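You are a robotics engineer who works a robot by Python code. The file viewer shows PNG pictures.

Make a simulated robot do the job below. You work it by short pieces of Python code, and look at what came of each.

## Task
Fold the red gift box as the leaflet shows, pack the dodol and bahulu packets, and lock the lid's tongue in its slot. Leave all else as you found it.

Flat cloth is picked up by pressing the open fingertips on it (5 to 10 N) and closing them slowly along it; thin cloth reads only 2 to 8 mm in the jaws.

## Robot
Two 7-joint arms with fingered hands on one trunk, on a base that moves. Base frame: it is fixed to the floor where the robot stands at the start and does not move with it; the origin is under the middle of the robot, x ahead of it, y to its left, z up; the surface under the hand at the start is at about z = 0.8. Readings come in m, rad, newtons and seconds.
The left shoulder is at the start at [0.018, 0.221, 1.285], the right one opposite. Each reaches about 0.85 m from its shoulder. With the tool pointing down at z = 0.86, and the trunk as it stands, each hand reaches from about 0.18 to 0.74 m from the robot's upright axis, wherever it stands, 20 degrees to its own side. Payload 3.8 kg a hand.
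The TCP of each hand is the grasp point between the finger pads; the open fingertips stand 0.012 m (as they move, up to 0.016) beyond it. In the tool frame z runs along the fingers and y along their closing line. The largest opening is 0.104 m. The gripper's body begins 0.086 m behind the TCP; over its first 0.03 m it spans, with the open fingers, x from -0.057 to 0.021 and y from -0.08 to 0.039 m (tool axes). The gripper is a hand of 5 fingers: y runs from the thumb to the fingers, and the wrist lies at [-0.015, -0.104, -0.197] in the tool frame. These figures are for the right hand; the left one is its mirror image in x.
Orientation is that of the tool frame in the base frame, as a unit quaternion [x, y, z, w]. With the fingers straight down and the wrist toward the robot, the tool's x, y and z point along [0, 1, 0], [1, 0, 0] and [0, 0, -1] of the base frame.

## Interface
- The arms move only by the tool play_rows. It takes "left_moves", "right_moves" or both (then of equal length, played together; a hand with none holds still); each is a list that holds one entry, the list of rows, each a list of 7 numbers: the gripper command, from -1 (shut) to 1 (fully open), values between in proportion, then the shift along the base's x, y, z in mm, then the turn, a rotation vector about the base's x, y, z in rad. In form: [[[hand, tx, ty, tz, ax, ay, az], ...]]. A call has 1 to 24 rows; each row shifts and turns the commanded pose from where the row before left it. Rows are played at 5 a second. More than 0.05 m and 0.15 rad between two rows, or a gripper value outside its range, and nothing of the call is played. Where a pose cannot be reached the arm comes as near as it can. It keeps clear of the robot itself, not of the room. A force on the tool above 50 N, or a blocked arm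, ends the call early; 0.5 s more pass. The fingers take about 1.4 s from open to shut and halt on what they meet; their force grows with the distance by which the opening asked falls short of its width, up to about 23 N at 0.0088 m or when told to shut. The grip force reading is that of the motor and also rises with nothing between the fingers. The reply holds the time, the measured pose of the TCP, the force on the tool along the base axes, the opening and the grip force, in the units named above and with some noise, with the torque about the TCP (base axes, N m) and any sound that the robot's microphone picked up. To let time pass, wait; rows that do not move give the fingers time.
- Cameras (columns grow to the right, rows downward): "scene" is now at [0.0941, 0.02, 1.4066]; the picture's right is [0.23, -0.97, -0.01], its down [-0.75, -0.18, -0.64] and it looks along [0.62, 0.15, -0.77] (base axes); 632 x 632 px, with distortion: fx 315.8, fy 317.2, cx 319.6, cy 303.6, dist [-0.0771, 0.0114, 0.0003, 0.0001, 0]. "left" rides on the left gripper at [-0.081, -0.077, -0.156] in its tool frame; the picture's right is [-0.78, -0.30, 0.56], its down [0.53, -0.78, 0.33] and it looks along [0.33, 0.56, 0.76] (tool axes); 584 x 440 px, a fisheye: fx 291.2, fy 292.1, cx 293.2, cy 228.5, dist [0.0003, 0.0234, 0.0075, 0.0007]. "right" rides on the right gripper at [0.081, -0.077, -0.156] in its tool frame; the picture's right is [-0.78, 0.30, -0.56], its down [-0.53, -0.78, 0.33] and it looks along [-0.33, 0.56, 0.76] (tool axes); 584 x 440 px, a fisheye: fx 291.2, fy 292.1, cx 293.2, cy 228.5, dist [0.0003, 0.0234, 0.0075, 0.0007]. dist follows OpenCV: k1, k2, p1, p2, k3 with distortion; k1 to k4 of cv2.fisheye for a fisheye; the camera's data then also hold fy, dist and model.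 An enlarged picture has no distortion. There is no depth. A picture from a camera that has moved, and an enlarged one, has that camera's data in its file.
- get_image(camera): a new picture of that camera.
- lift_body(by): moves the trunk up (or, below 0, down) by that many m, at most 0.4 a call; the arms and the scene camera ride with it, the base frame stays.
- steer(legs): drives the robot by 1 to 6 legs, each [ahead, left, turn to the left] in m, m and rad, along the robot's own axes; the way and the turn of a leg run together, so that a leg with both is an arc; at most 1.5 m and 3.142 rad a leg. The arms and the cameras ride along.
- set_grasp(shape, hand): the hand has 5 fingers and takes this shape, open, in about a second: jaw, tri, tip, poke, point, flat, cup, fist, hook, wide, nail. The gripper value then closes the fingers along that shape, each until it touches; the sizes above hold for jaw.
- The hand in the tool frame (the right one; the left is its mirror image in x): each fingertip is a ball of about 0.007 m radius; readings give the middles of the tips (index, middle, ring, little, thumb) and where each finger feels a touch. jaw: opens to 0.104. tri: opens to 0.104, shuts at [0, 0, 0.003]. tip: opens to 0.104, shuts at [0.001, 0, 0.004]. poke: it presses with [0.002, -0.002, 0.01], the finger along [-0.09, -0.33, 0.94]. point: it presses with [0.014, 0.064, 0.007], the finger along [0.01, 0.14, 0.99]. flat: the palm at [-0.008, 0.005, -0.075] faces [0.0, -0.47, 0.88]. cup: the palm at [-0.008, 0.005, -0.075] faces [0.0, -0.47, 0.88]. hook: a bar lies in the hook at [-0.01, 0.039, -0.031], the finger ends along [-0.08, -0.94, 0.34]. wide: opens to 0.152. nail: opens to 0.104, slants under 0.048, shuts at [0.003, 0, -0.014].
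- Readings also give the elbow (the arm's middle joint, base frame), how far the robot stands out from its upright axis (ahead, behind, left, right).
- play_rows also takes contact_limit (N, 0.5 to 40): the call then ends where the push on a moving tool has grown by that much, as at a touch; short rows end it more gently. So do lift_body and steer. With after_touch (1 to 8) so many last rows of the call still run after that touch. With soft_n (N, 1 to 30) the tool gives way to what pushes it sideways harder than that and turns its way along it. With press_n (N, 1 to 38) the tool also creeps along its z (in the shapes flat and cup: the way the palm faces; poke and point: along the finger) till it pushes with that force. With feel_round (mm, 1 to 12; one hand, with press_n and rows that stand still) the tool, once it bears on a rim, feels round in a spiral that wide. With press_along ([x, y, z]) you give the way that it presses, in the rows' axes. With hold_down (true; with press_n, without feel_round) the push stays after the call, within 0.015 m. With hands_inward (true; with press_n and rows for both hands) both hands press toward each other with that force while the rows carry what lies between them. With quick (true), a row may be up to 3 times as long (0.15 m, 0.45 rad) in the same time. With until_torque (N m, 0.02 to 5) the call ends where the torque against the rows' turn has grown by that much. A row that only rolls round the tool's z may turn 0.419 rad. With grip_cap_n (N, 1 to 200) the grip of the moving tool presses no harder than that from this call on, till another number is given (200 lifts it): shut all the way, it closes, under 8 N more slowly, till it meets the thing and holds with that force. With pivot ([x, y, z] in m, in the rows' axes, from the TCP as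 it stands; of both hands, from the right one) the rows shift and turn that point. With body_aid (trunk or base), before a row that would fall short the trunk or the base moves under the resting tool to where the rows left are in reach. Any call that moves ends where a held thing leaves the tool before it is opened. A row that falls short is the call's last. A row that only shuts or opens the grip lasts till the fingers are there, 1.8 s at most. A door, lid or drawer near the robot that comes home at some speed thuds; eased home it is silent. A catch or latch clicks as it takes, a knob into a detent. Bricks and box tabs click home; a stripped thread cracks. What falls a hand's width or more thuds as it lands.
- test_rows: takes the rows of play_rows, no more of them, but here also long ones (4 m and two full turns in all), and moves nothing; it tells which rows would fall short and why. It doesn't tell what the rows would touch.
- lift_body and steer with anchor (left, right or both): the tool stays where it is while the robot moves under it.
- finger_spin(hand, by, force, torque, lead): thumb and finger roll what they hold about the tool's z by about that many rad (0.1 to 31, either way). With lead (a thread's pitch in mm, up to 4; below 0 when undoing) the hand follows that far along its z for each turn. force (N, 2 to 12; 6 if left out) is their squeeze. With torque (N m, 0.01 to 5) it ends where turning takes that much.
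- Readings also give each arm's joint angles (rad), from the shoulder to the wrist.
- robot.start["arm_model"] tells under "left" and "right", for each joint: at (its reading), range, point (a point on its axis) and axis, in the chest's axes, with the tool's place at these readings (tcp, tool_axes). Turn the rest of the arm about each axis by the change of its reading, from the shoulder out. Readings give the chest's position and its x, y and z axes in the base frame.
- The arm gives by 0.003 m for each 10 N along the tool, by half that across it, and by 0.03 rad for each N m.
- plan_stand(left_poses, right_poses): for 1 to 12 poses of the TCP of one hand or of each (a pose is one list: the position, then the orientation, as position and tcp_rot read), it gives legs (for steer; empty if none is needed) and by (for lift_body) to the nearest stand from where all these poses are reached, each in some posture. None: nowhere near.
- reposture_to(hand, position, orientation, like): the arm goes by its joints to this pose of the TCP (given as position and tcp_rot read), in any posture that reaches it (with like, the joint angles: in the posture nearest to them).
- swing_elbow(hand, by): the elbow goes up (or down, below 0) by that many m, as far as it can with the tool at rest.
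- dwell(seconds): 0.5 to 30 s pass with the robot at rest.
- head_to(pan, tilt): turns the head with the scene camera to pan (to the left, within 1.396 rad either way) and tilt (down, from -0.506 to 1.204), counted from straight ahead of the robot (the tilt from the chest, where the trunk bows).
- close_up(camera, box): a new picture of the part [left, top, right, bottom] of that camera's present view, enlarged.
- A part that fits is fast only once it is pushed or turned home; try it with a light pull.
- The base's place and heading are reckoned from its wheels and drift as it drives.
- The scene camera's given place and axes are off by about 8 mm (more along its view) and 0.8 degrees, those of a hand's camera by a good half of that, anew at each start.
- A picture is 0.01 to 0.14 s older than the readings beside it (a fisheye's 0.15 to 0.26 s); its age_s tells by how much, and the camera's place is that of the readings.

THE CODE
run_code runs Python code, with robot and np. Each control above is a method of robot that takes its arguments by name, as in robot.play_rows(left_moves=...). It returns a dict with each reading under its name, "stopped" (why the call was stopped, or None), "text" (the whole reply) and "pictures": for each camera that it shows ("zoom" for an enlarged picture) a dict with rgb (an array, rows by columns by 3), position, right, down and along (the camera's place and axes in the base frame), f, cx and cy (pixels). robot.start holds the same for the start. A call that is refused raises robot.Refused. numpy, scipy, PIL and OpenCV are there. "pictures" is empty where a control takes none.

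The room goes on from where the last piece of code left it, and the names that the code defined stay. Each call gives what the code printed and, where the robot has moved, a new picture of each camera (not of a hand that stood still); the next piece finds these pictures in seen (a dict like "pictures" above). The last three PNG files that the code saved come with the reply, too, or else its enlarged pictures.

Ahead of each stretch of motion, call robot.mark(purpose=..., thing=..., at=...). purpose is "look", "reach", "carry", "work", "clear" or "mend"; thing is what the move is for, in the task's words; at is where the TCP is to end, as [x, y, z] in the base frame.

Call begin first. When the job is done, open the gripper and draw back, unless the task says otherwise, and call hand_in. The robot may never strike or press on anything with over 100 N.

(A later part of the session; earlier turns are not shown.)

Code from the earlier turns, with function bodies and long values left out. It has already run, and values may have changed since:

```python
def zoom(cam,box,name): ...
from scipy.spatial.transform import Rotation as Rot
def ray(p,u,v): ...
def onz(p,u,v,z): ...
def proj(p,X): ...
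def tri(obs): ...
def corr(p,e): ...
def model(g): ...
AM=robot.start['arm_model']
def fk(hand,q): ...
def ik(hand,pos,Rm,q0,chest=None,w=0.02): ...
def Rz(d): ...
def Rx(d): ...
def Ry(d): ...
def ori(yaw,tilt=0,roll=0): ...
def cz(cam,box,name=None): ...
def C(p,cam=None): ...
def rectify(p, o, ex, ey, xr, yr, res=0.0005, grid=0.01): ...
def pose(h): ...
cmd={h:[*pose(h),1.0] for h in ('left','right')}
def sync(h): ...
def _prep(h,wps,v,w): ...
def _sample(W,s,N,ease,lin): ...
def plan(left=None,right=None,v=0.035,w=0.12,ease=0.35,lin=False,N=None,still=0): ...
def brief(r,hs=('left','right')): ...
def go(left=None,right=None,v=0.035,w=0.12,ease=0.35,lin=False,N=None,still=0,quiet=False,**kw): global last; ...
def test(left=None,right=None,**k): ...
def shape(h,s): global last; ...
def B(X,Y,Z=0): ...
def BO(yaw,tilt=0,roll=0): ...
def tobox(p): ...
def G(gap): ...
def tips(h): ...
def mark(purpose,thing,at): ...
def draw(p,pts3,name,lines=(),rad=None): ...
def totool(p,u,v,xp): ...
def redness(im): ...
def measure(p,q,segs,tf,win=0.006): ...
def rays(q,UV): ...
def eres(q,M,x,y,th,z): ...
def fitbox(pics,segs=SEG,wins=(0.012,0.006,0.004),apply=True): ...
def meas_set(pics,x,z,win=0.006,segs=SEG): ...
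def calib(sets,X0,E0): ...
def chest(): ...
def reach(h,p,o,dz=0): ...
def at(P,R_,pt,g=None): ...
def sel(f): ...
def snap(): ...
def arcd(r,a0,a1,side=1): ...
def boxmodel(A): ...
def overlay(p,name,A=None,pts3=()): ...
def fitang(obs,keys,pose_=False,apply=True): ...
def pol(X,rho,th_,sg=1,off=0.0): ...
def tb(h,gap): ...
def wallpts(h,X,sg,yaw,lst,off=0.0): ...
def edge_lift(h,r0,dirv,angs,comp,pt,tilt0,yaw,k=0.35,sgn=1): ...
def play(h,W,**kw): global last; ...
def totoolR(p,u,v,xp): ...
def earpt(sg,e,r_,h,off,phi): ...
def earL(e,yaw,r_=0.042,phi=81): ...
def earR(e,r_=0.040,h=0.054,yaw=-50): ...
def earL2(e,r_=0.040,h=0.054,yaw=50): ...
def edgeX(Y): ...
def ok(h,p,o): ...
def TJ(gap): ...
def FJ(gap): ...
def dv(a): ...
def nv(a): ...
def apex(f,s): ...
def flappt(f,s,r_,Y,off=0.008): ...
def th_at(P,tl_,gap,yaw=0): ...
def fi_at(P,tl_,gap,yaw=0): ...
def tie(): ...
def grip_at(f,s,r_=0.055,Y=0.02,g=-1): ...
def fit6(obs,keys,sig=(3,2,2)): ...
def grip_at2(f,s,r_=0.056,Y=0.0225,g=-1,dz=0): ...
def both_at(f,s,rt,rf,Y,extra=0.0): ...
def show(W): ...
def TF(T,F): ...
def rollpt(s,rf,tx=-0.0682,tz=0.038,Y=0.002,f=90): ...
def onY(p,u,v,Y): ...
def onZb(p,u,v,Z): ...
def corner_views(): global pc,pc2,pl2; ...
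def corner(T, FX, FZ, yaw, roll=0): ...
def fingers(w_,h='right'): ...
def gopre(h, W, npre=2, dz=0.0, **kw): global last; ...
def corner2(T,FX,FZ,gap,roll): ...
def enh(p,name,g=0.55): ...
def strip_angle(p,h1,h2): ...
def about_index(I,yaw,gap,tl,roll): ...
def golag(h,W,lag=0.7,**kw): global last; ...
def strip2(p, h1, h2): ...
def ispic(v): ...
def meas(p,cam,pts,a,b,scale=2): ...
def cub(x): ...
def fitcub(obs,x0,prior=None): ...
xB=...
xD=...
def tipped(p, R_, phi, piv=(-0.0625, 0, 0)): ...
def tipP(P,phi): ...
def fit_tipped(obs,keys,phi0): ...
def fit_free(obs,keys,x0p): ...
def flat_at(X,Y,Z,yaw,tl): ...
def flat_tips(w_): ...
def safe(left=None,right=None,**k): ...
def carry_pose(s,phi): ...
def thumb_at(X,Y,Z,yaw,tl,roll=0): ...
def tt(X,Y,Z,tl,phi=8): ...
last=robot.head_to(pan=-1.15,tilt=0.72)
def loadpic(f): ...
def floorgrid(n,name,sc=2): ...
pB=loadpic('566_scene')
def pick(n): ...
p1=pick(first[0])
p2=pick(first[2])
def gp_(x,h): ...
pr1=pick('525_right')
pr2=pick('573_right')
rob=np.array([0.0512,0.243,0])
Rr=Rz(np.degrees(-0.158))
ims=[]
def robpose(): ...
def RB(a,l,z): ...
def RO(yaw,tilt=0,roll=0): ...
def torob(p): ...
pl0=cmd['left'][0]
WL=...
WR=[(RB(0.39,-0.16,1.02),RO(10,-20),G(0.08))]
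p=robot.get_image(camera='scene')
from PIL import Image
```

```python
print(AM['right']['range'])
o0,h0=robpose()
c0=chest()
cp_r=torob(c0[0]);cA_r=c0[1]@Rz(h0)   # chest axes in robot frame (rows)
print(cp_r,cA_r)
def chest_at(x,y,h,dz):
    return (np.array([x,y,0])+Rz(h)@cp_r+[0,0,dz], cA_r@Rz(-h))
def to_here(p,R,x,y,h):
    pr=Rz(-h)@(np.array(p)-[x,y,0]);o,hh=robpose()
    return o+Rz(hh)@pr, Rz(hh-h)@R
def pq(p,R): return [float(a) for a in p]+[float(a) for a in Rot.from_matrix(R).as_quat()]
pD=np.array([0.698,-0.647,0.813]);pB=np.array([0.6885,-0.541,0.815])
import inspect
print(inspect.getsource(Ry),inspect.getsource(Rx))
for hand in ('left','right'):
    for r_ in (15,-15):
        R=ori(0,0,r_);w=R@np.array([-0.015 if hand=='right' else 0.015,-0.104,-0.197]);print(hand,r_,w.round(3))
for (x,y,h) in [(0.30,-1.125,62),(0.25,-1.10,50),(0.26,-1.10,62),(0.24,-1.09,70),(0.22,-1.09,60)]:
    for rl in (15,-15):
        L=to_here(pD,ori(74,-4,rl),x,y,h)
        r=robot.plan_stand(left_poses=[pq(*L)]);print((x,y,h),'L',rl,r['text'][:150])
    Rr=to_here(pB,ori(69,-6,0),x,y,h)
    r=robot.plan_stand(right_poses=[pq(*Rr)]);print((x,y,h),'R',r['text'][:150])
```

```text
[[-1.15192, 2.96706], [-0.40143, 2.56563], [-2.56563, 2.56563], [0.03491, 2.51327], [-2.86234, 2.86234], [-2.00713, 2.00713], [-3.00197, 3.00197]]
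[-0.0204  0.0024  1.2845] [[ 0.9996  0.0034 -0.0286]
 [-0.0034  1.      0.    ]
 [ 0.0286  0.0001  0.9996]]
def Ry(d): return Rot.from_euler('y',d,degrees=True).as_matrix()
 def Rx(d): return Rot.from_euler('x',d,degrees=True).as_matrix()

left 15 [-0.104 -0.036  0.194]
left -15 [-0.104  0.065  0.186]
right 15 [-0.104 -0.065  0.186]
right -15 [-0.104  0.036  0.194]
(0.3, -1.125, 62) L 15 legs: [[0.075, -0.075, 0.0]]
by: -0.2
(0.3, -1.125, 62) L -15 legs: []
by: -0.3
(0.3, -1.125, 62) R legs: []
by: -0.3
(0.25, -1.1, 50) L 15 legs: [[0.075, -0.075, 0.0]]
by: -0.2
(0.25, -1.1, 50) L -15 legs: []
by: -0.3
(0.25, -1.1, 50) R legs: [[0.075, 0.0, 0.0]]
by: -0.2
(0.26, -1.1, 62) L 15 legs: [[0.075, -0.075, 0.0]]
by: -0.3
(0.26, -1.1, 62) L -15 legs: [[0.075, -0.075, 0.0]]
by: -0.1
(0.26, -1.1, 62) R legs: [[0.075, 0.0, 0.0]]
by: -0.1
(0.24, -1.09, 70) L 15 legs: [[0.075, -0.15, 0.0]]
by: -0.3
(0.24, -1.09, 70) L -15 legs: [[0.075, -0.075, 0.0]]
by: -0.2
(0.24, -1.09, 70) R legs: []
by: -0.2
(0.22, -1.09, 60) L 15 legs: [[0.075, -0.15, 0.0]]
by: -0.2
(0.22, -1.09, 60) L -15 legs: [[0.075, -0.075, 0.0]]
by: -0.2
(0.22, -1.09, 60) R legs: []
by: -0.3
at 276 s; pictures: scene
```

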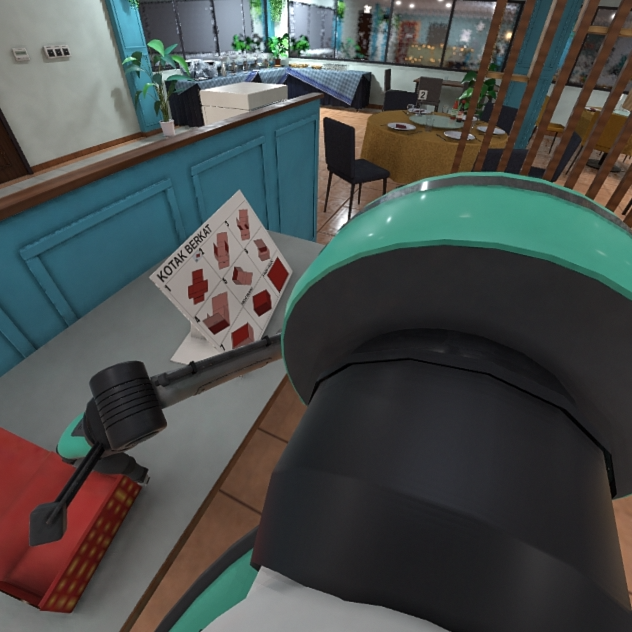

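```python
def okf(h,p,o):
    rows,_=plan(**{h:[(p,o,None)]},N=8)
    return robot.test_rows(**{h+'_moves':[rows[h]]})['text']
for (x,y,h) in [(0.30,-1.125,62),(0.27,-1.11,62),(0.25,-1.12,68)]:
    print((x,y,h))
    for tl,rl in ((-4,-15),(0,-8)):
        L=to_here(pD,ori(74,tl,rl),x,y,h);print(' L',tl,rl,torob(L[0]).round(3),okf('left',*L)[-330:])
    for tl,rl in ((-6,6),(0,0)):
        L=to_here(pB,ori(69,tl,rl),x,y,h);print(' R',tl,rl,torob(L[0]).round(3),okf('right',*L)[-330:])
```

```text
(0.3, -1.125, 62)
 L -4 -15 [ 0.609 -0.127  0.813] .009 m and 0.017 rad; the last pose is in reach with the trunk moved by -0.1 m; with body_aid the robot looks for a place from which the rows are in reach)
left fingertips at the last pose, as now bent (base frame): [[0.692, 0.018, 0.816], [0.691, 0.034, 0.811], [0.691, 0.051, 0.81], [0.685, 0.071, 0.823], [0.573, 0.019, 0.808]]
 L 0 -8 [ 0.609 -0.127  0.813] .03 m and 0.087 rad; the last pose is in reach with the trunk moved by -0.15 m; with body_aid the robot looks for a place from which the rows are in reach)
left fingertips at the last pose, as now bent (base frame): [[0.692, 0.018, 0.811], [0.691, 0.035, 0.808], [0.691, 0.051, 0.809], [0.685, 0.07, 0.825], [0.572, 0.019, 0.812]]
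 R -6 6 [ 0.698 -0.069  0.815] 0.015 m and 0.0 rad; the last pose is in reach with the trunk moved by -0.1 m; with body_aid the robot looks for a place from which the rows are in reach)
right fingertips at the last pose, as now bent (base frame): [[0.773, 0.07, 0.815], [0.772, 0.053, 0.813], [0.771, 0.035, 0.815], [0.772, 0.019, 0.827], [0.688, 0.067, 0.806]]
 R 0 0 [ 0.698 -0.069  0.815]  0.027 m and 0.0 rad; the last pose is in reach with the trunk moved by -0.15 m; with body_aid the robot looks for a place from which the rows are in reach)
right fingertips at the last pose, as now bent (base frame): [[0.773, 0.069, 0.81], [0.772, 0.052, 0.81], [0.771, 0.035, 0.814], [0.773, 0.02, 0.827], [0.687, 0.066, 0.811]]
(0.27, -1.11, 62)
 L -4 -15 [ 0.61  -0.161  0.813] 35 m and 0.087 rad; the last pose is in reach with the trunk moved by -0.15 m; with body_aid the robot looks for a place from which the rows are in reach)
left fingertips at the last pose, as now bent (base frame): [[0.687, -0.015, 0.816], [0.687, 0.001, 0.811], [0.687, 0.018, 0.81], [0.68, 0.037, 0.823], [0.568, -0.014, 0.808]]
 L 0 -8 [ 0.61  -0.161  0.813] 2 m and 0.035 rad; the last pose is in reach with the trunk moved by -0.2 m; with body_aid the robot looks for a place from which the rows are in reach)
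left fingertips at the last pose, as now bent (base frame): [[0.687, -0.015, 0.811], [0.686, 0.002, 0.808], [0.687, 0.018, 0.809], [0.681, 0.036, 0.825], [0.568, -0.014, 0.812]]
 R -6 6 [ 0.699 -0.102  0.815] 011 m and 0.0 rad; the last pose is in reach with the trunk moved by -0.1 m; with body_aid the robot looks for a place from which the rows are in reach)
right fingertips at the last pose, as now bent (base frame): [[0.768, 0.036, 0.815], [0.768, 0.019, 0.813], [0.767, 0.002, 0.815], [0.767, -0.014, 0.827], [0.684, 0.033, 0.806]]
 R 0 0 [ 0.699 -0.102  0.815] .023 m and 0.0 rad; the last pose is in reach with the trunk moved by -0.15 m; with body_aid the robot looks for a place from which the rows are in reach)
right fingertips at the last pose, as now bent (base frame): [[0.768, 0.036, 0.81], [0.768, 0.019, 0.81], [0.767, 0.002, 0.814], [0.768, -0.013, 0.827], [0.683, 0.033, 0.811]]
(0.25, -1.12, 68)
 L -4 -15 [ 0.606 -0.238  0.813] m and 0.087 rad; the last pose is in reach with the trunk moved by -0.25 m; with body_aid the robot looks for a place from which the rows are in reach)
left fingertips at the last pose, as now bent (base frame): [[0.671, -0.097, 0.816], [0.672, -0.081, 0.811], [0.674, -0.065, 0.81], [0.67, -0.044, 0.823], [0.553, -0.084, 0.808]]
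 L 0 -8 [ 0.606 -0.238  0.813]  m and 0.122 rad; the last pose is in reach with the trunk moved by -0.3 m; with body_aid the robot looks for a place from which the rows are in reach)
left fingertips at the last pose, as now bent (base frame): [[0.671, -0.097, 0.811], [0.672, -0.08, 0.808], [0.674, -0.064, 0.809], [0.67, -0.045, 0.825], [0.553, -0.084, 0.812]]
 R -6 6 [ 0.701 -0.19   0.815] m and 0.0 rad; the last pose is in reach with the trunk moved by -0.1 m; with body_aid the robot looks for a place from which the rows are in reach)
right fingertips at the last pose, as now bent (base frame): [[0.757, -0.055, 0.815], [0.755, -0.071, 0.813], [0.752, -0.089, 0.815], [0.751, -0.105, 0.827], [0.673, -0.049, 0.806]]
 R 0 0 [ 0.701 -0.19   0.815]  and 0.017 rad; the last pose is in reach with the trunk moved by -0.15 m; with body_aid the robot looks for a place from which the rows are in reach)
right fingertips at the last pose, as now bent (base frame): [[0.757, -0.055, 0.81], [0.755, -0.072, 0.81], [0.752, -0.089, 0.814], [0.752, -0.104, 0.827], [0.672, -0.049, 0.811]]
at 276 s; pictures: scene
```

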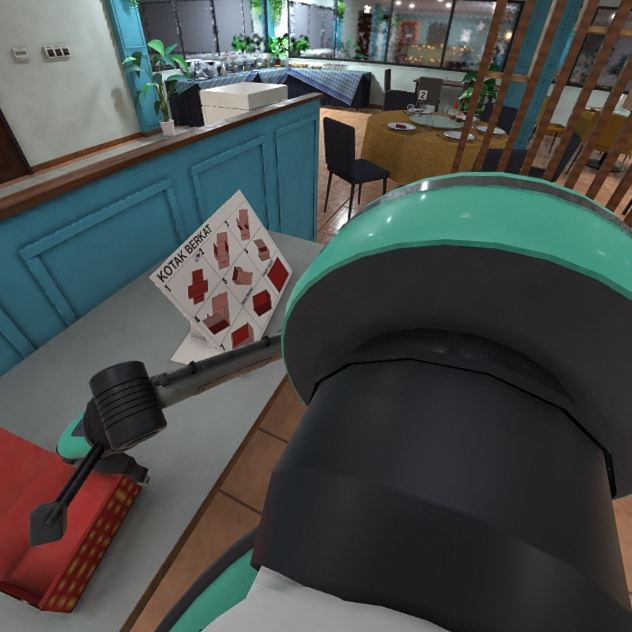

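```python
L=[(np.array([0.565,0.425,0.89]),ori(-45),None),(np.array([0.51,0.35,1.02]),RO(-5),None),(RB(0.41,0.12,1.08),RO(10),G(0.075))]
Rr=[(RB(0.42,-0.19,1.08),RO(0),G(0.08))]
print(np.degrees(np.arctan2(cmd['left'][1][1,1],cmd['left'][1][0,1])))
for h,W in (('left',L),('right',Rr)): reach(h,*W[-1][:2])
if safe(left=L,right=Rr,v=0.04,w=0.13):
    mark('clear','red gift box',L[-1][0])
    go(left=L,right=Rr,v=0.04,w=0.13)
    print(last['stands out'],last['left_joint angles'],last['right_joint angles'],torob(last['left_elbow']).round(3),torob(last['right_elbow']).round(3))
```

```text
-62.2331372464796
left [0.475 0.297 1.08 ] [ 0.72  0.61 -0.74  2.31  0.44 -1.96  1.1 ] 0.0 0.0 elbow [0.3  0.58 1.1 ] wrist [0.37 0.31 1.28]
right [ 0.436 -0.011  1.08 ] [ 0.58  0.95 -0.5   2.35  0.72 -1.64  0.88] 0.0 0.0 elbow [ 0.12 -0.22  1.14] wrist [ 0.33 -0.01  1.28]
t 278.6 stopped None
  left pos [0.4766 0.2992 1.0795] box [-0.0063  0.1277  0.2785] F [-0.1, 0.5, 0.3] T [-0.02, 0.0, 0.02] gap 0.0766 gf 0.1 err mm [ 1.6  2.2 -0.5]
  right pos [ 0.4379 -0.01    1.0788] box [-0.0606 -0.1791  0.2778] F [0.9, 0.5, -0.3] T [-0.03, -0.01, -0.02] gap 0.0784 gf 0.0 err mm [ 1.8  0.7 -1.2]
   | left joints allow a turn about the tool's z of: [4.189, -1.571]
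   | right joints allow a turn about the tool's z of: [1.92, -4.014]
[0.492, 0.343, 0.47, 0.529] [0.913, 0.75, -0.922, 2.311, 0.607, -1.862, 1.262] [0.579, 0.963, -0.513, 2.349, 0.724, -1.62, 0.89] [0.206 0.406 1.151] [ 0.137 -0.452  1.147]
at 279 s; pictures: scene, right, left
```

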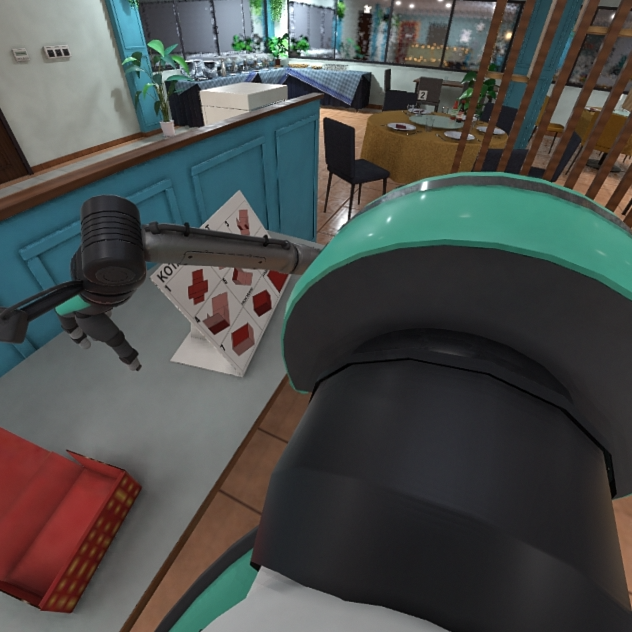

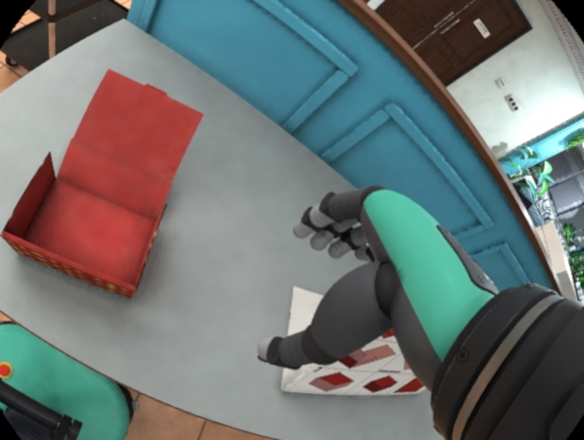

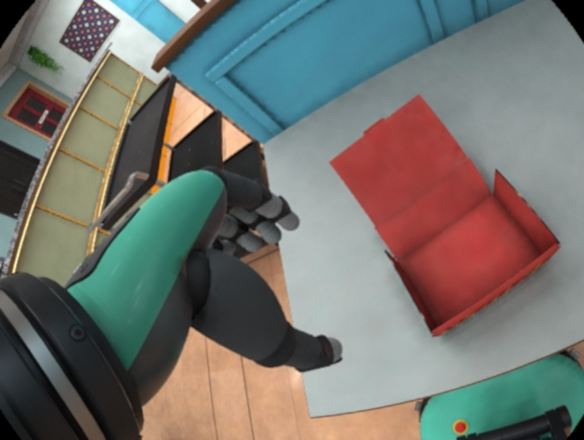

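```python
def leg(p0,p1):
    th=np.radians(p1[2]-p0[2]);hm=(p0[2]+p1[2])/2
    d=Rz(-hm)@np.array([p1[0]-p0[0],p1[1]-p0[1],0.])
    k=1 if abs(th)<1e-6 else (th/2)/np.sin(th/2)
    return [float(d[0]*k),float(d[1]*k),float(th)]
def here():
    o,h=robpose();return (o[0],o[1],h)
def after(r):
    global last
    last=r;sync('left');sync('right')
    print('t',r['time'],'stopped',r['stopped'],'pose',np.round(here(),3),'out',r['stands out'],'chest',r['chest position'])
    known=('time','left_','right_','trunk travel','robot x','stands out','chest','head pan')
    for l in r['text'].split('\n'):
        if not l.startswith(known): print('   |',l)
HOME=here()
P1=(-0.22,-0.80,HOME[2]);P2=(0.13,-1.19,47)
mark('reach','dodol packet',[0.32,-0.81,1.08])
after(robot.swing_elbow(hand='right',by=-0.10))
print(last['right_joint angles'],torob(last['right_elbow']).round(3))
lg=[leg(here(),P1),leg(P1,P2)];print(lg)
if last['stands out'][3]<0.5:
    after(robot.steer(legs=lg))
    after(robot.head_to(pan=-0.05,tilt=0.85))
```

```text
t 280.0 stopped None pose [ 0.051  0.243 -9.053] out [0.492, 0.343, 0.47, 0.428] chest [0.0314, 0.2484, 1.2841]
[0.353, 0.506, -0.211, 2.349, 0.41, -1.864, 0.515] [ 0.131 -0.353  1.052]
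[[-0.10371271549645554, -1.0726798742608867, 0.0], [0.2125576448017477, -0.5024038939361761, 0.9783047484373348]]
t 289.7 stopped None pose [ 0.14  -1.195 50.592] out [0.491, 0.35, 0.471, 0.427] chest [0.1264, -1.2128, 1.2841]
   | cut short: leg 2
t 291.5 stopped None pose [ 0.14  -1.195 50.535] out [0.492, 0.35, 0.47, 0.428] chest [0.1268, -1.2121, 1.2837]
at 291 s; pictures: scene, right, left
```

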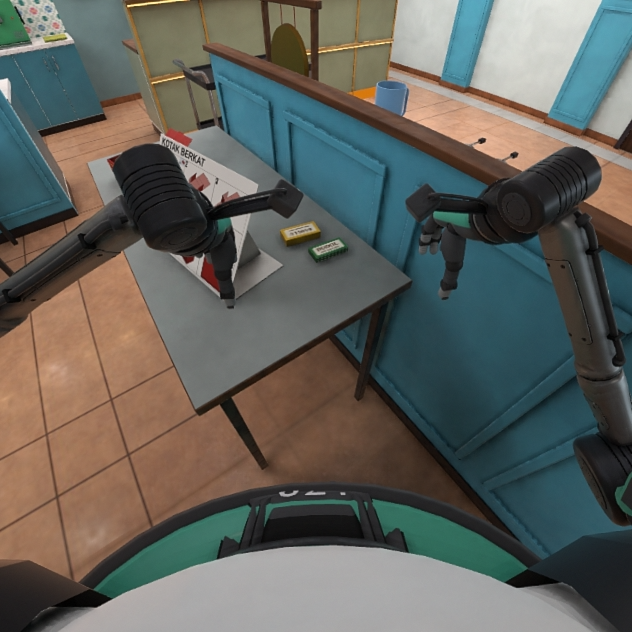

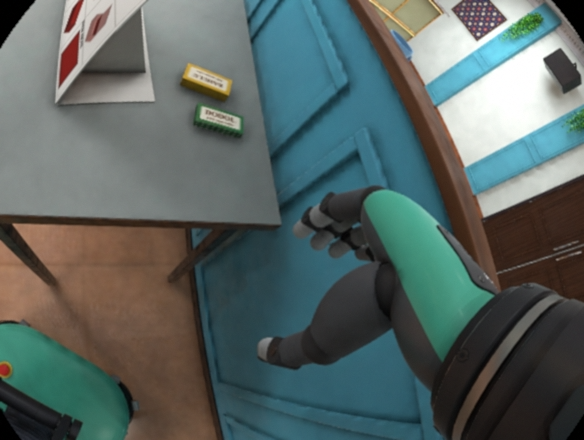

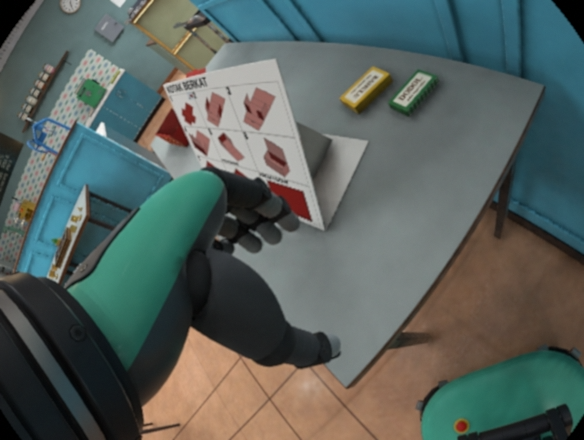

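```python
S1=dict(seen)
zs=cz('scene',[265,200,365,280],'a.png')
zr=cz('right',[160,45,270,150],'b.png')
zl=cz('left',[330,45,450,135],'c.png')
```

```text
at 291 s; pictures: a.png, b.png, c.png
```

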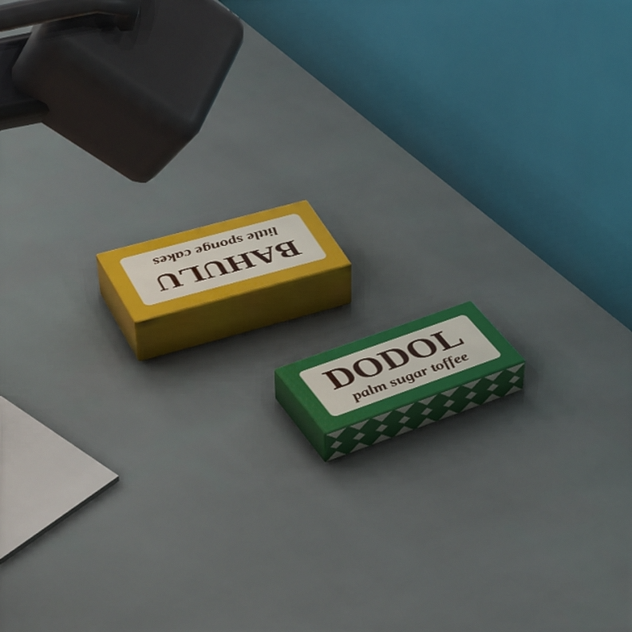

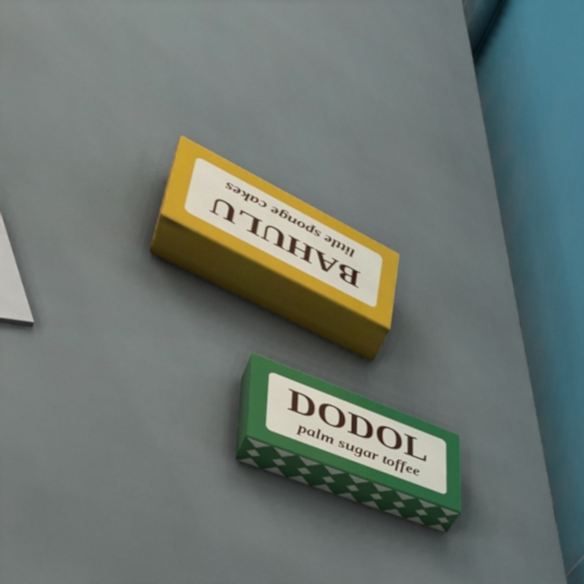

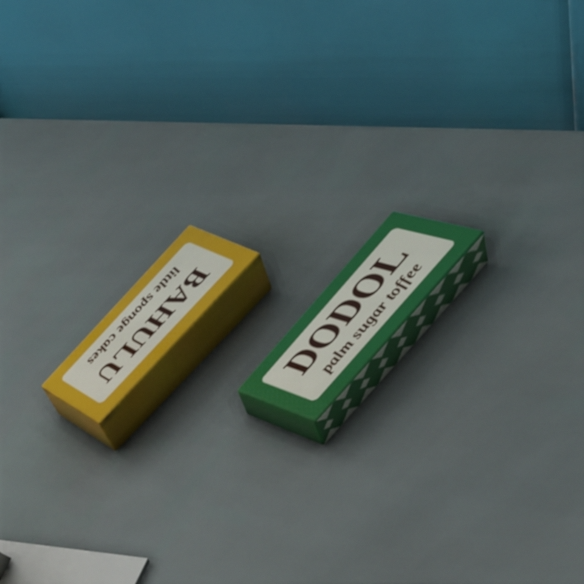

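```python
oB=[(zs,{(-1,-1,1):(135,322),(1,-1,1):(351,264),(1,1,1):(306,200),(-1,1,1):(97,255),(-1,-1,0):(140,361),(1,-1,0):(351,303),(-1,1,0):(103,294)}),
    (zr,{(-1,-1,1):(161,215),(1,-1,1):(389,329),(1,1,1):(399,254),(-1,1,1):(182,135),(-1,-1,0):(151,251),(1,-1,0):(372,360)}),
    (zl,{(-1,-1,1):(101,422),(1,-1,1):(260,253),(1,1,1):(190,225),(-1,1,1):(42,387),(-1,-1,0):(116,450),(1,-1,0):(271,286)})]
oD=[(zs,{(-1,-1,1):(325,434),(1,-1,1):(525,362),(1,1,1):(470,301),(-1,1,1):(275,370),(-1,-1,0):(327,462),(1,-1,0):(523,390),(-1,1,0):(277,397)}),
    (zr,{(-1,-1,1):(246,436),(1,-1,1):(460,513),(1,1,1):(459,434),(-1,1,1):(252,353),(-1,-1,0):(237,459),(1,-1,0):(446,532)}),
    (zl,{(-1,-1,1):(317,421),(1,-1,1):(484,231),(1,1,1):(393,212),(-1,1,1):(239,393),(-1,-1,0):(324,444),(1,-1,0):(487,259)})]
for o,x0 in ((oB,xB),(oD,xD)):
    for k in o: fitcub([k],x0)
    fitcub(o,x0);print()
sc=dict(S1['scene']);sc['cam']='scene';rc=dict(S1['right']);rc['cam']='right';lc=dict(S1['left']);lc['cam']='left'
for n,(u,v),z in [('FRcorner',(195,409),0.801),('BRcorner',(411,282),0.801),('footFR',(264,467),0),('footBR',(358,399),0),('leaf FR',(234,302),0.803),('leaf BR',(283,264),0.803),('leaf top',(258,183),1.057),('skirt1',(400,398),0),('skirt2',(470,490),0)]:
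    print(n,onz(C(sc),u,v,z).round(3))
print(tri([(C(sc),258,183),(C(lc),275,59)]))
print(tri([(C(sc),411,282),(C(lc),545,85),(C(rc),281,224)]))
print(tri([(C(sc),283,264),(C(lc),367,140),(C(rc),155,101)]))
```

```text
[  0.6645  -0.5253 -18.2722   0.1084   0.0542   0.0234] rms 0.18
[  0.6672  -0.5254 -18.8187   0.1088   0.0559   0.0221] rms 0.15
[  0.6716  -0.5269 -18.0708   0.1096   0.0547   0.0221] rms 0.14
[  0.6672  -0.5264 -18.2604   0.1091   0.0546   0.0232] rms 1.61

[  0.6806  -0.632  -13.5218   0.1034   0.0493   0.0167] rms 0.19
[  0.6822  -0.6334 -13.6882   0.1039   0.0497   0.0163] rms 0.15
[  0.6866  -0.6348 -12.9952   0.1049   0.0484   0.016 ] rms 0.12
[  0.6825  -0.6338 -13.3495   0.1041   0.049    0.0171] rms 1.5

FRcorner [ 0.165 -0.796  0.801]
BRcorner [ 0.766 -0.867  0.801]
footFR [ 0.222 -0.766  0.   ]
footBR [ 0.725 -0.819  0.   ]
leaf FR [ 0.373 -0.613  0.803]
leaf BR [ 0.55  -0.586  0.803]
leaf top [ 0.516 -0.575  1.057]
skirt1 [ 0.875 -0.949  0.   ]
skirt2 [ 0.781 -1.395  0.   ]
(array([ 0.5332, -0.55  ,  1.0412]), [2.1, 2.1])
(array([ 0.7604, -0.8706,  0.8146]), [5.4, 3.9, 1.7])
(array([ 0.5501, -0.5914,  0.8067]), [2.8, 3.3, 2.1])
at 291 s; pictures: none, as the robot has not moved
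```

```python
S2=(0.25,-1.14,46)
mark('reach','dodol packet',[0.448,-0.762,0.93])
after(robot.steer(legs=[leg(here(),S2)]))
if not last['stopped']:
    after(robot.lift_body(by=-0.15))
brief(last)
```

```text
t 293.1 stopped None pose [ 0.251 -1.142 46.009] out [0.49, 0.38, 0.471, 0.427] chest [0.2324, -1.1577, 1.2837]
t 295.6 stopped None pose [ 0.251 -1.143 46.123] out [0.491, 0.38, 0.455, 0.428] chest [0.2631, -1.1287, 1.1315]
t 295.6 stopped None
  left pos [ 0.4515 -0.7651  0.9312] box [-0.0851 -0.9339  0.1302] F [0.4, -0.5, 0.8] T [-0.01, 0.01, 0.01] gap 0.0756 gf 0.0 err mm [0. 0. 0.]
  right pos [ 0.681  -0.9751  0.9293] box [ 0.1335 -1.1552  0.1283] F [0.7, -0.7, 0.0] T [0.04, -0.02, -0.01] gap 0.0784 gf 0.1 err mm [0. 0. 0.]
at 296 s; pictures: scene, right, left
```

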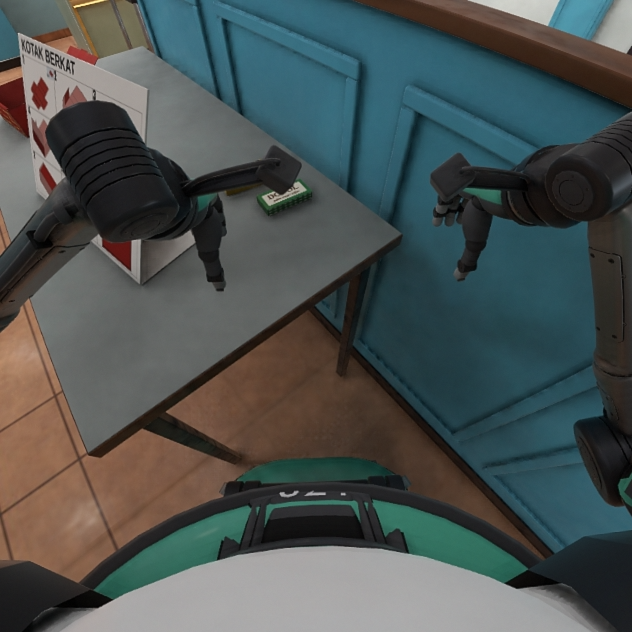

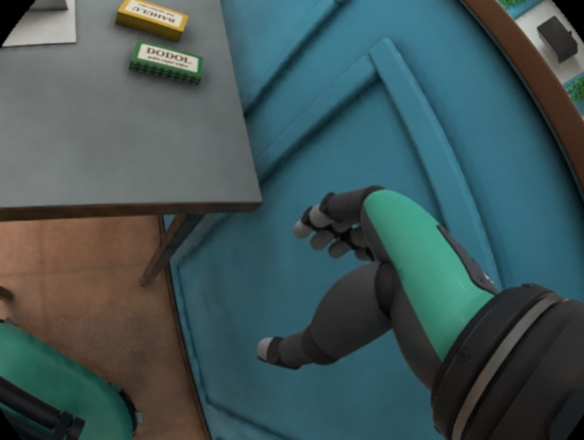

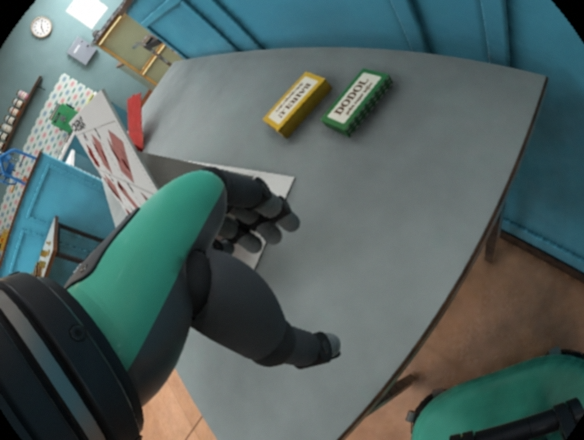

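```python
print(last['chest axes'])
zs=cz('scene',[245,160,325,230],'a.png')
zr=cz('right',[105,0,215,100],'b.png')
zl=cz('left',[255,40,405,160],'c.png')
```

```text
[[0.6857, 0.7089, -0.1651], [-0.7187, 0.6953, 0.0], [0.1148, 0.1187, 0.9863]]
at 296 s; pictures: a.png, b.png, c.png
```

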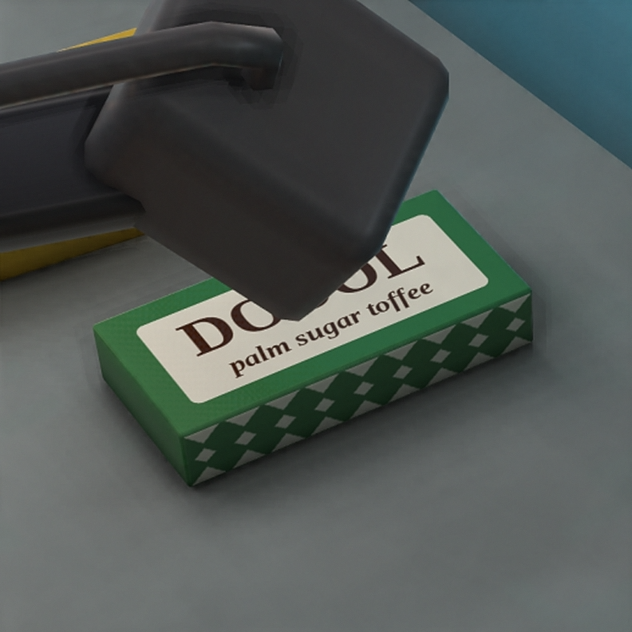

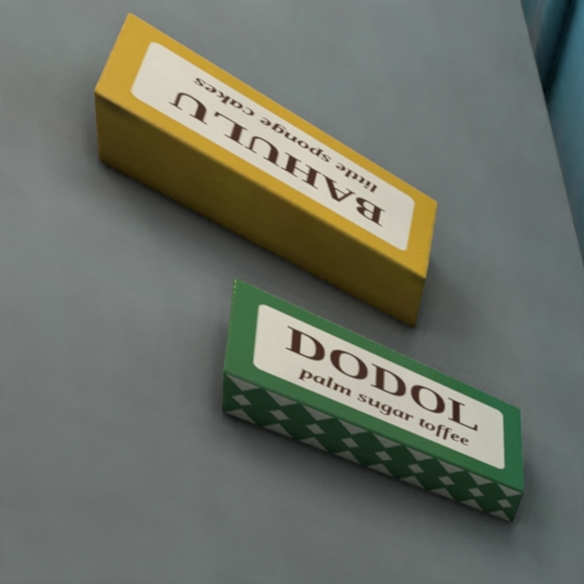

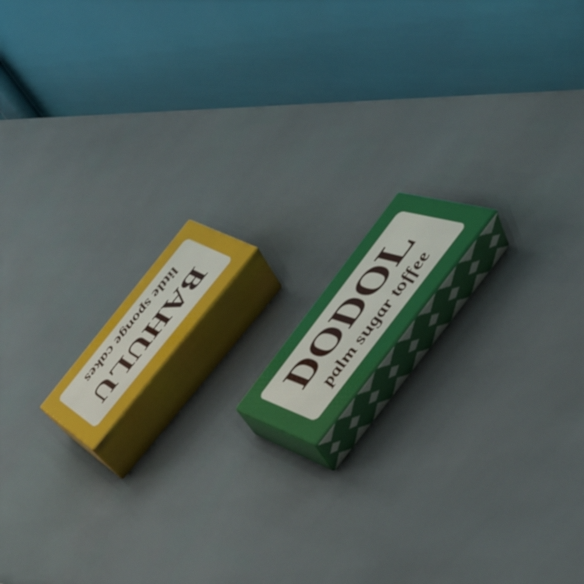

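```python
oB=[(zr,{(-1,-1,1):(95,91),(1,-1,1):(426,278),(1,1,1):(437,201),(-1,1,1):(129,12),(-1,-1,0):(100,160),(1,-1,0):(414,326)}),
    (zl,{(-1,-1,1):(92,451),(1,-1,1):(258,247),(1,1,1):(190,219),(-1,1,1):(40,406),(-1,-1,0):(122,479),(1,-1,0):(282,287)})]
oD=[(zs,{(-1,-1,1):(182,437),(1,-1,1):(532,292),(1,1,1):(437,190),(-1,1,1):(93,327),(-1,-1,0):(191,488),(1,-1,0):(532,342),(-1,1,0):(104,377)}),
    (zr,{(-1,-1,1):(224,372),(1,-1,1):(523,491),(1,1,1):(520,410),(-1,1,1):(235,279),(-1,-1,0):(223,412),(1,-1,0):(512,521)}),
    (zl,{(-1,-1,1):(316,445),(1,-1,1):(497,209),(1,1,1):(398,193),(-1,1,1):(236,409),(-1,-1,0):(334,471),(1,-1,0):(510,243)})]
res=[]
for o,x0 in ((oB,xB),(oD,xD)):
    for k in o: fitcub([k],x0)
    res.append(fitcub(o,x0));print()
xB2,xD2=res
```

```text
[  0.6684  -0.5237 -18.4593   0.1097   0.0557   0.0228] rms 0.11
[  0.6692  -0.5281 -18.9543   0.1091   0.0546   0.0231] rms 0.18
[  0.6682  -0.5279 -18.7289   0.109    0.0538   0.0242] rms 0.8

[  0.6819  -0.6309 -13.5646   0.1038   0.049    0.0165] rms 0.09
[  0.6831  -0.6327 -13.6582   0.1045   0.0488   0.0167] rms 0.13
[  0.6847  -0.6347 -13.5749   0.1046   0.0489   0.0166] rms 0.16
[  0.6831  -0.6327 -13.6243   0.1044   0.0492   0.0167] rms 1.1
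at 296 s; pictures: none, as the robot has not moved
```

```python
RD=ori(76.4,1,-8)
cD=np.array([0.683,-0.633,0.801])
ax=Rz(-13.6)@np.array([1.,0,0])
gD=cD+ax*0.003+[0,0,0.0142]
L=[(np.array([0.60,-0.70,0.92]),ori(70,0,-5),G(0.074)),(gD+[-0.008,-0.008,0.07],RD,G(0.074)),(gD+[0,0,0.022],RD,G(0.074))]
for W in L: reach('left',*W[:2])
print(ok('left',gD,RD))
if safe(left=L):
    mark('reach','dodol packet',gD)
    go(left=L)
    print(last['left_joint angles'],last['left_elbow'])
    zl=cz('left',[190,170,410,390],'c.png');zs=cz('scene',[230,140,350,260],'a.png')
```

```text
left [ 0.6  -0.7   0.92] [ 1.12  0.35 -0.91  1.8   0.37 -1.86  1.3 ] 0.0 0.0 elbow [ 0.24 -0.72  0.98] wrist [ 0.53 -0.79  1.12]
left [ 0.678 -0.642  0.885] [ 1.22  0.17 -0.93  1.3   0.31 -1.61  1.32] 0.0 0.0 elbow [ 0.29 -0.74  1.  ] wrist [ 0.61 -0.73  1.08]
left [ 0.686 -0.634  0.837] [ 1.18  0.15 -0.95  1.19  0.28 -1.49  1.33] 0.0 0.0 elbow [ 0.3  -0.75  0.98] wrist [ 0.62 -0.72  1.03]
ok
t 298.8 stopped None
  left pos [ 0.6866 -0.6332  0.8362] box [ 0.1563 -0.8141  0.0352] F [0.3, 0.1, -0.6] T [0.01, 0.02, 0.01] gap 0.0756 gf 0.1 err mm [ 0.7  0.5 -1. ]
   | left joints allow a turn about the tool's z of: [1.92, -0.698]
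[1.216, 0.178, -1.026, 1.203, 0.342, -1.475, 1.375] [0.2907, -0.7406, 0.9945]
at 299 s; pictures: scene, left, c.png, a.png
```

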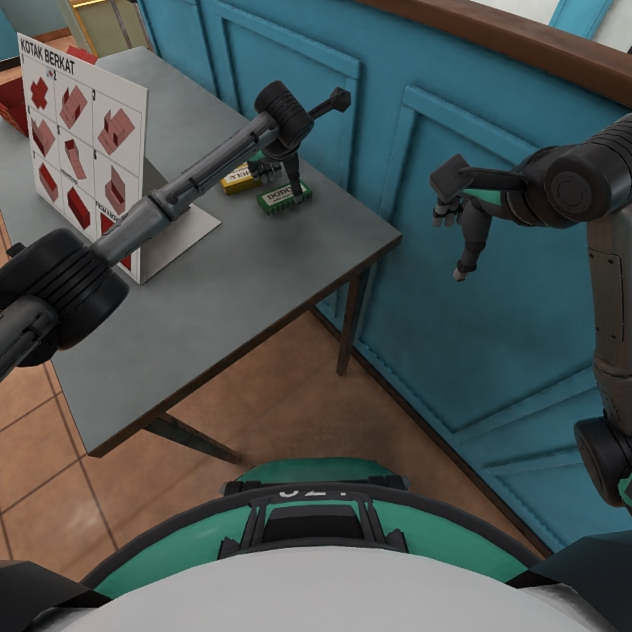

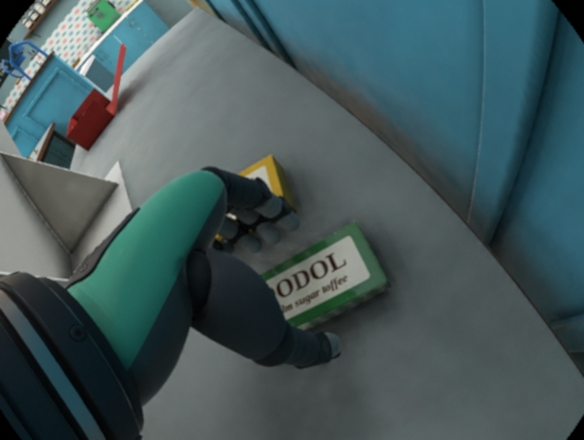

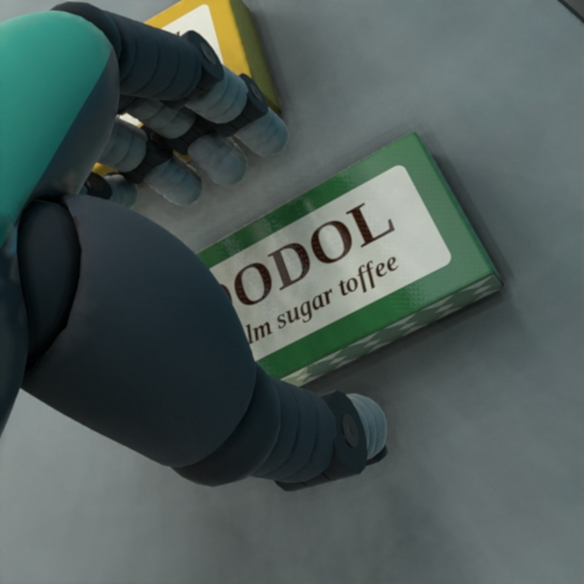

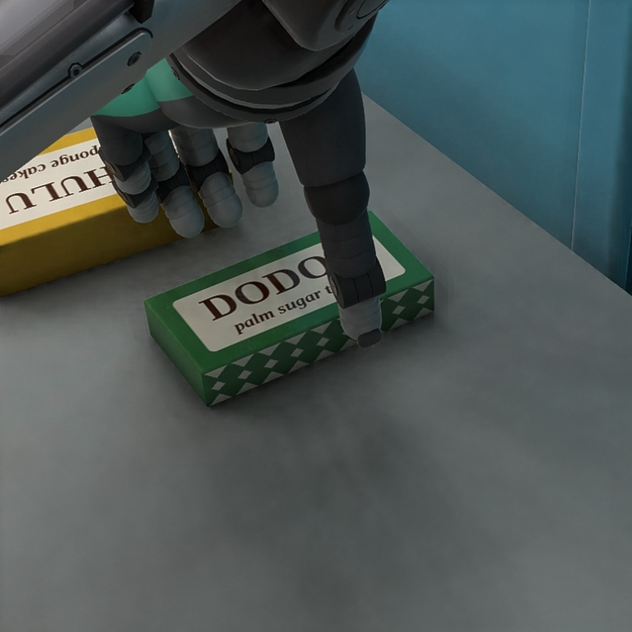

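```python
x=fitcub([(zl,{(1,1,1):(415,132),(1,-1,1):(495,273),(1,-1,0):(503,287)})],xD2,prior=[(2,-13.6,0.3),(3,0.1044,1e-4),(4,0.049,1e-4),(5,0.0167,1e-4)])
p,R=pose('left');print('centre in tool',(R.T@(np.array([x[0],x[1],p[2]])-p)).round(4))
print(tips('left'))
if np.hypot(x[0]-cD[0],x[1]-cD[1])<0.006:
    go(left=[(gD+[0,0,0.0005],RD,G(0.068))],N=3)
    mark('work','dodol packet',gD)
    last=robot.play_rows(left_moves=[[[-1,0,0,0,0,0,0]]],grip_cap_n=9);cmd['left'][2]=-1
    brief(last,['left']);print(last.get('left_touch'),last['left_fingertips'])
    zl=cz('left',[190,170,410,390],'c.png');zs=cz('scene',[230,140,350,260],'a.png')
```

```text
[  0.6845  -0.6299 -13.6102   0.1044   0.049    0.0167] rms 0.12
centre in tool [ 0.0028  0.0027 -0.0004]
[[ 0.7036 -0.5913  0.8324]
 [ 0.6871 -0.5882  0.83  ]
 [ 0.6716 -0.5837  0.8312]
 [ 0.6548 -0.5773  0.844 ]
 [ 0.6765 -0.6765  0.8348]]
t 299.9 stopped None
  left pos [ 0.6858 -0.6336  0.8146] box [ 0.1555 -0.8144  0.0136] F [0.5, -0.2, 0.7] T [0.0, 0.01, -0.01] gap 0.0692 gf 0.1 err mm [-0.1  0.1 -1.1]
   | left joints allow a turn about the tool's z of: [1.92, -0.698]
t 301.9 stopped None
  left pos [ 0.6864 -0.6337  0.8156] box [ 0.1561 -0.8146  0.0146] F [0.3, -0.2, -0.1] T [0.02, 0.01, -0.01] gap 0.0438 gf 9.1 err mm [ 0.5  0.  -0.1]
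   | left_mean force: [0.18, -0.05, 0.12]
   | left_touch: [[-0.0057, 0.0225, 0.0039], [0.0116, 0.0227, 0.0054], [0.0273, 0.0221, 0.0003], [0.0424, 0.0211, -0.0101], [-0.0016, -0.0274, 0.0031]]
   | right_mean force: [0.2, 0.12, -0.07]
   | left joints allow a turn about the tool's z of: [1.92, -0.698]
[[-0.0057, 0.0225, 0.0039], [0.0116, 0.0227, 0.0054], [0.0273, 0.0221, 0.0003], [0.0424, 0.0211, -0.0101], [-0.0016, -0.0274, 0.0031]] [[-0.0069, 0.0286, 0.0044], [0.0122, 0.0278, 0.0041], [0.0271, 0.0274, -0.0004], [0.0426, 0.0261, -0.0118], [-0.0011, -0.0321, 0.0022]]
at 302 s; pictures: scene, left, c.png, a.png
```

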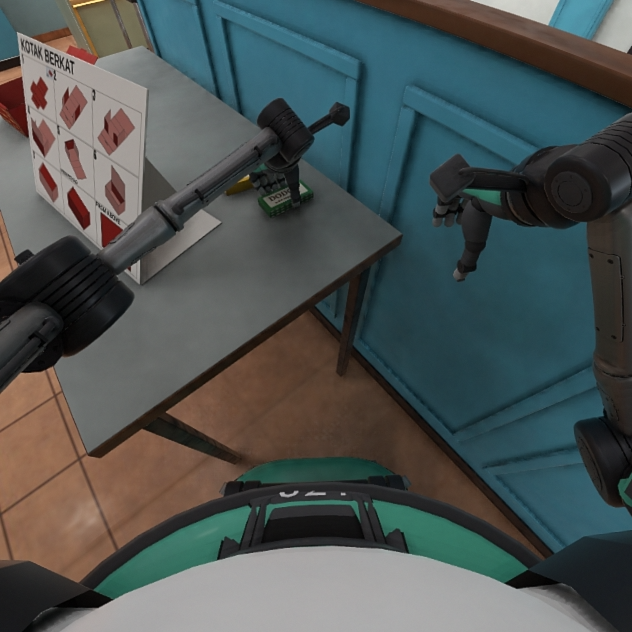

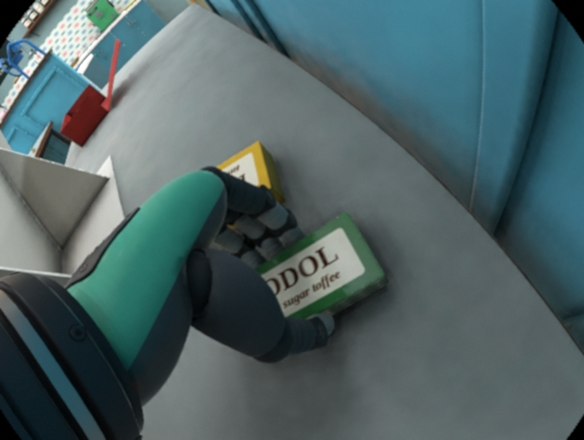

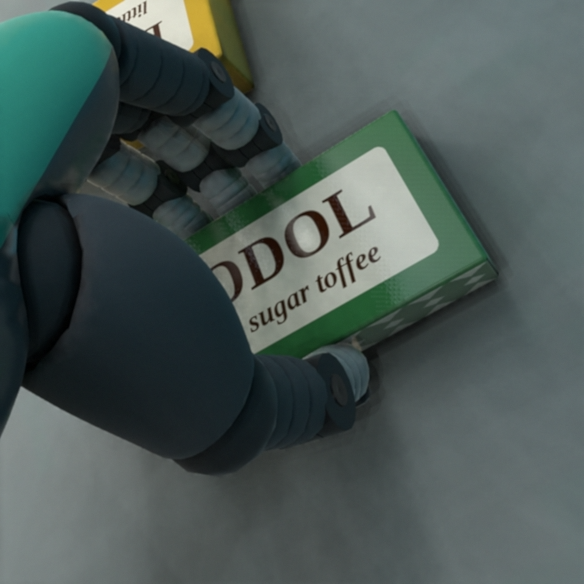

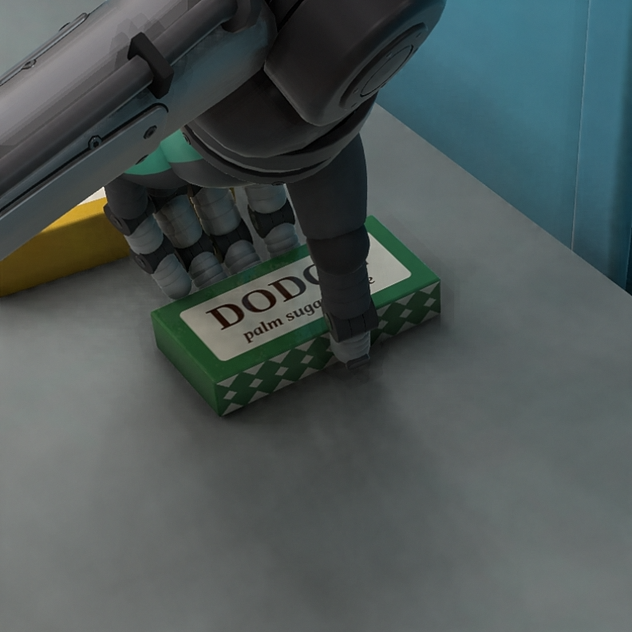

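```python
pL,RL=pose('left')
# packet pose in the left tool frame
DOD=dict(c=RL.T@(np.array([0.684,-0.6355,0.801+0.00835])-pL),R=RL.T@Rz(-13.6))
print(DOD['c'])
L=[(gD+[-0.005,-0.008,0.04],RD,None),(np.array([0.59,-0.71,0.91]),ori(68,1,-8),None),(RB(0.44,0.13,0.94),RO(5,1,-8),None)]
if safe(left=L):
    mark('carry','dodol packet',L[-1][0])
    go(left=L,v=0.032)
    print(last.get('left_touch'),last['stands out'])
    if last['left_finger_gap']>0.04:
        mark('reach','bahulu packet',[0.58,-0.80,0.93])
        after(robot.steer(legs=[leg(here(),(0.255,-1.13,69))]))
        brief(last)
        zr=cz('right',[130,0,330,150],'b.png');zs=cz('scene',[340,140,460,260],'a.png')
```

```text
[ 0.0028 -0.0022  0.006 ]
t 304.7 stopped None
  left pos [ 0.4639 -0.7366  0.94  ] box [-0.0713 -0.9061  0.139 ] F [0.1, -0.3, -0.9] T [0.01, -0.03, 0.02] gap 0.0436 gf 8.9 err mm [ 1.2 -1.4  0. ]
   | left_touch: [[-0.0059, 0.023, 0.0041], [0.0106, 0.0229, 0.0039], [0.0274, 0.0222, 0.0004], -, [0.0009, -0.027, 0.0035]]
   | left joints allow a turn about the tool's z of: [4.189, -2.094]
[[-0.0059, 0.023, 0.0041], [0.0106, 0.0229, 0.0039], [0.0274, 0.0222, 0.0004], None, [0.0009, -0.027, 0.0035]] [0.501, 0.38, 0.506, 0.428]
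t 306.4 stopped None pose [ 0.254 -1.128 69.729] out [0.502, 0.37, 0.506, 0.429] chest [0.2628, -1.1118, 1.1317]
t 306.4 stopped None
  left pos [ 0.2868 -0.6735  0.9392] box [-0.245  -0.8341  0.1382] F [-0.4, 0.3, -2.4] T [-0.01, 0.0, 0.0] gap 0.0432 gf 8.7 err mm [0. 0. 0.]
  right pos [ 0.5838 -0.8015  0.9284] box [ 0.0451 -0.977   0.1274] F [-0.3, -0.1, 0.7] T [-0.03, 0.0, 0.02] gap 0.0784 gf 0.1 err mm [0. 0. 0.]
   | left_touch: [[-0.0054, 0.0223, 0.004], [0.0112, 0.0229, 0.0039], [0.0266, 0.022, 0.0005], [0.0426, 0.0211, -0.0082], [0.0005, -0.0271, 0.0025]]
at 306 s; pictures: scene, right, left, b.png, a.png
```

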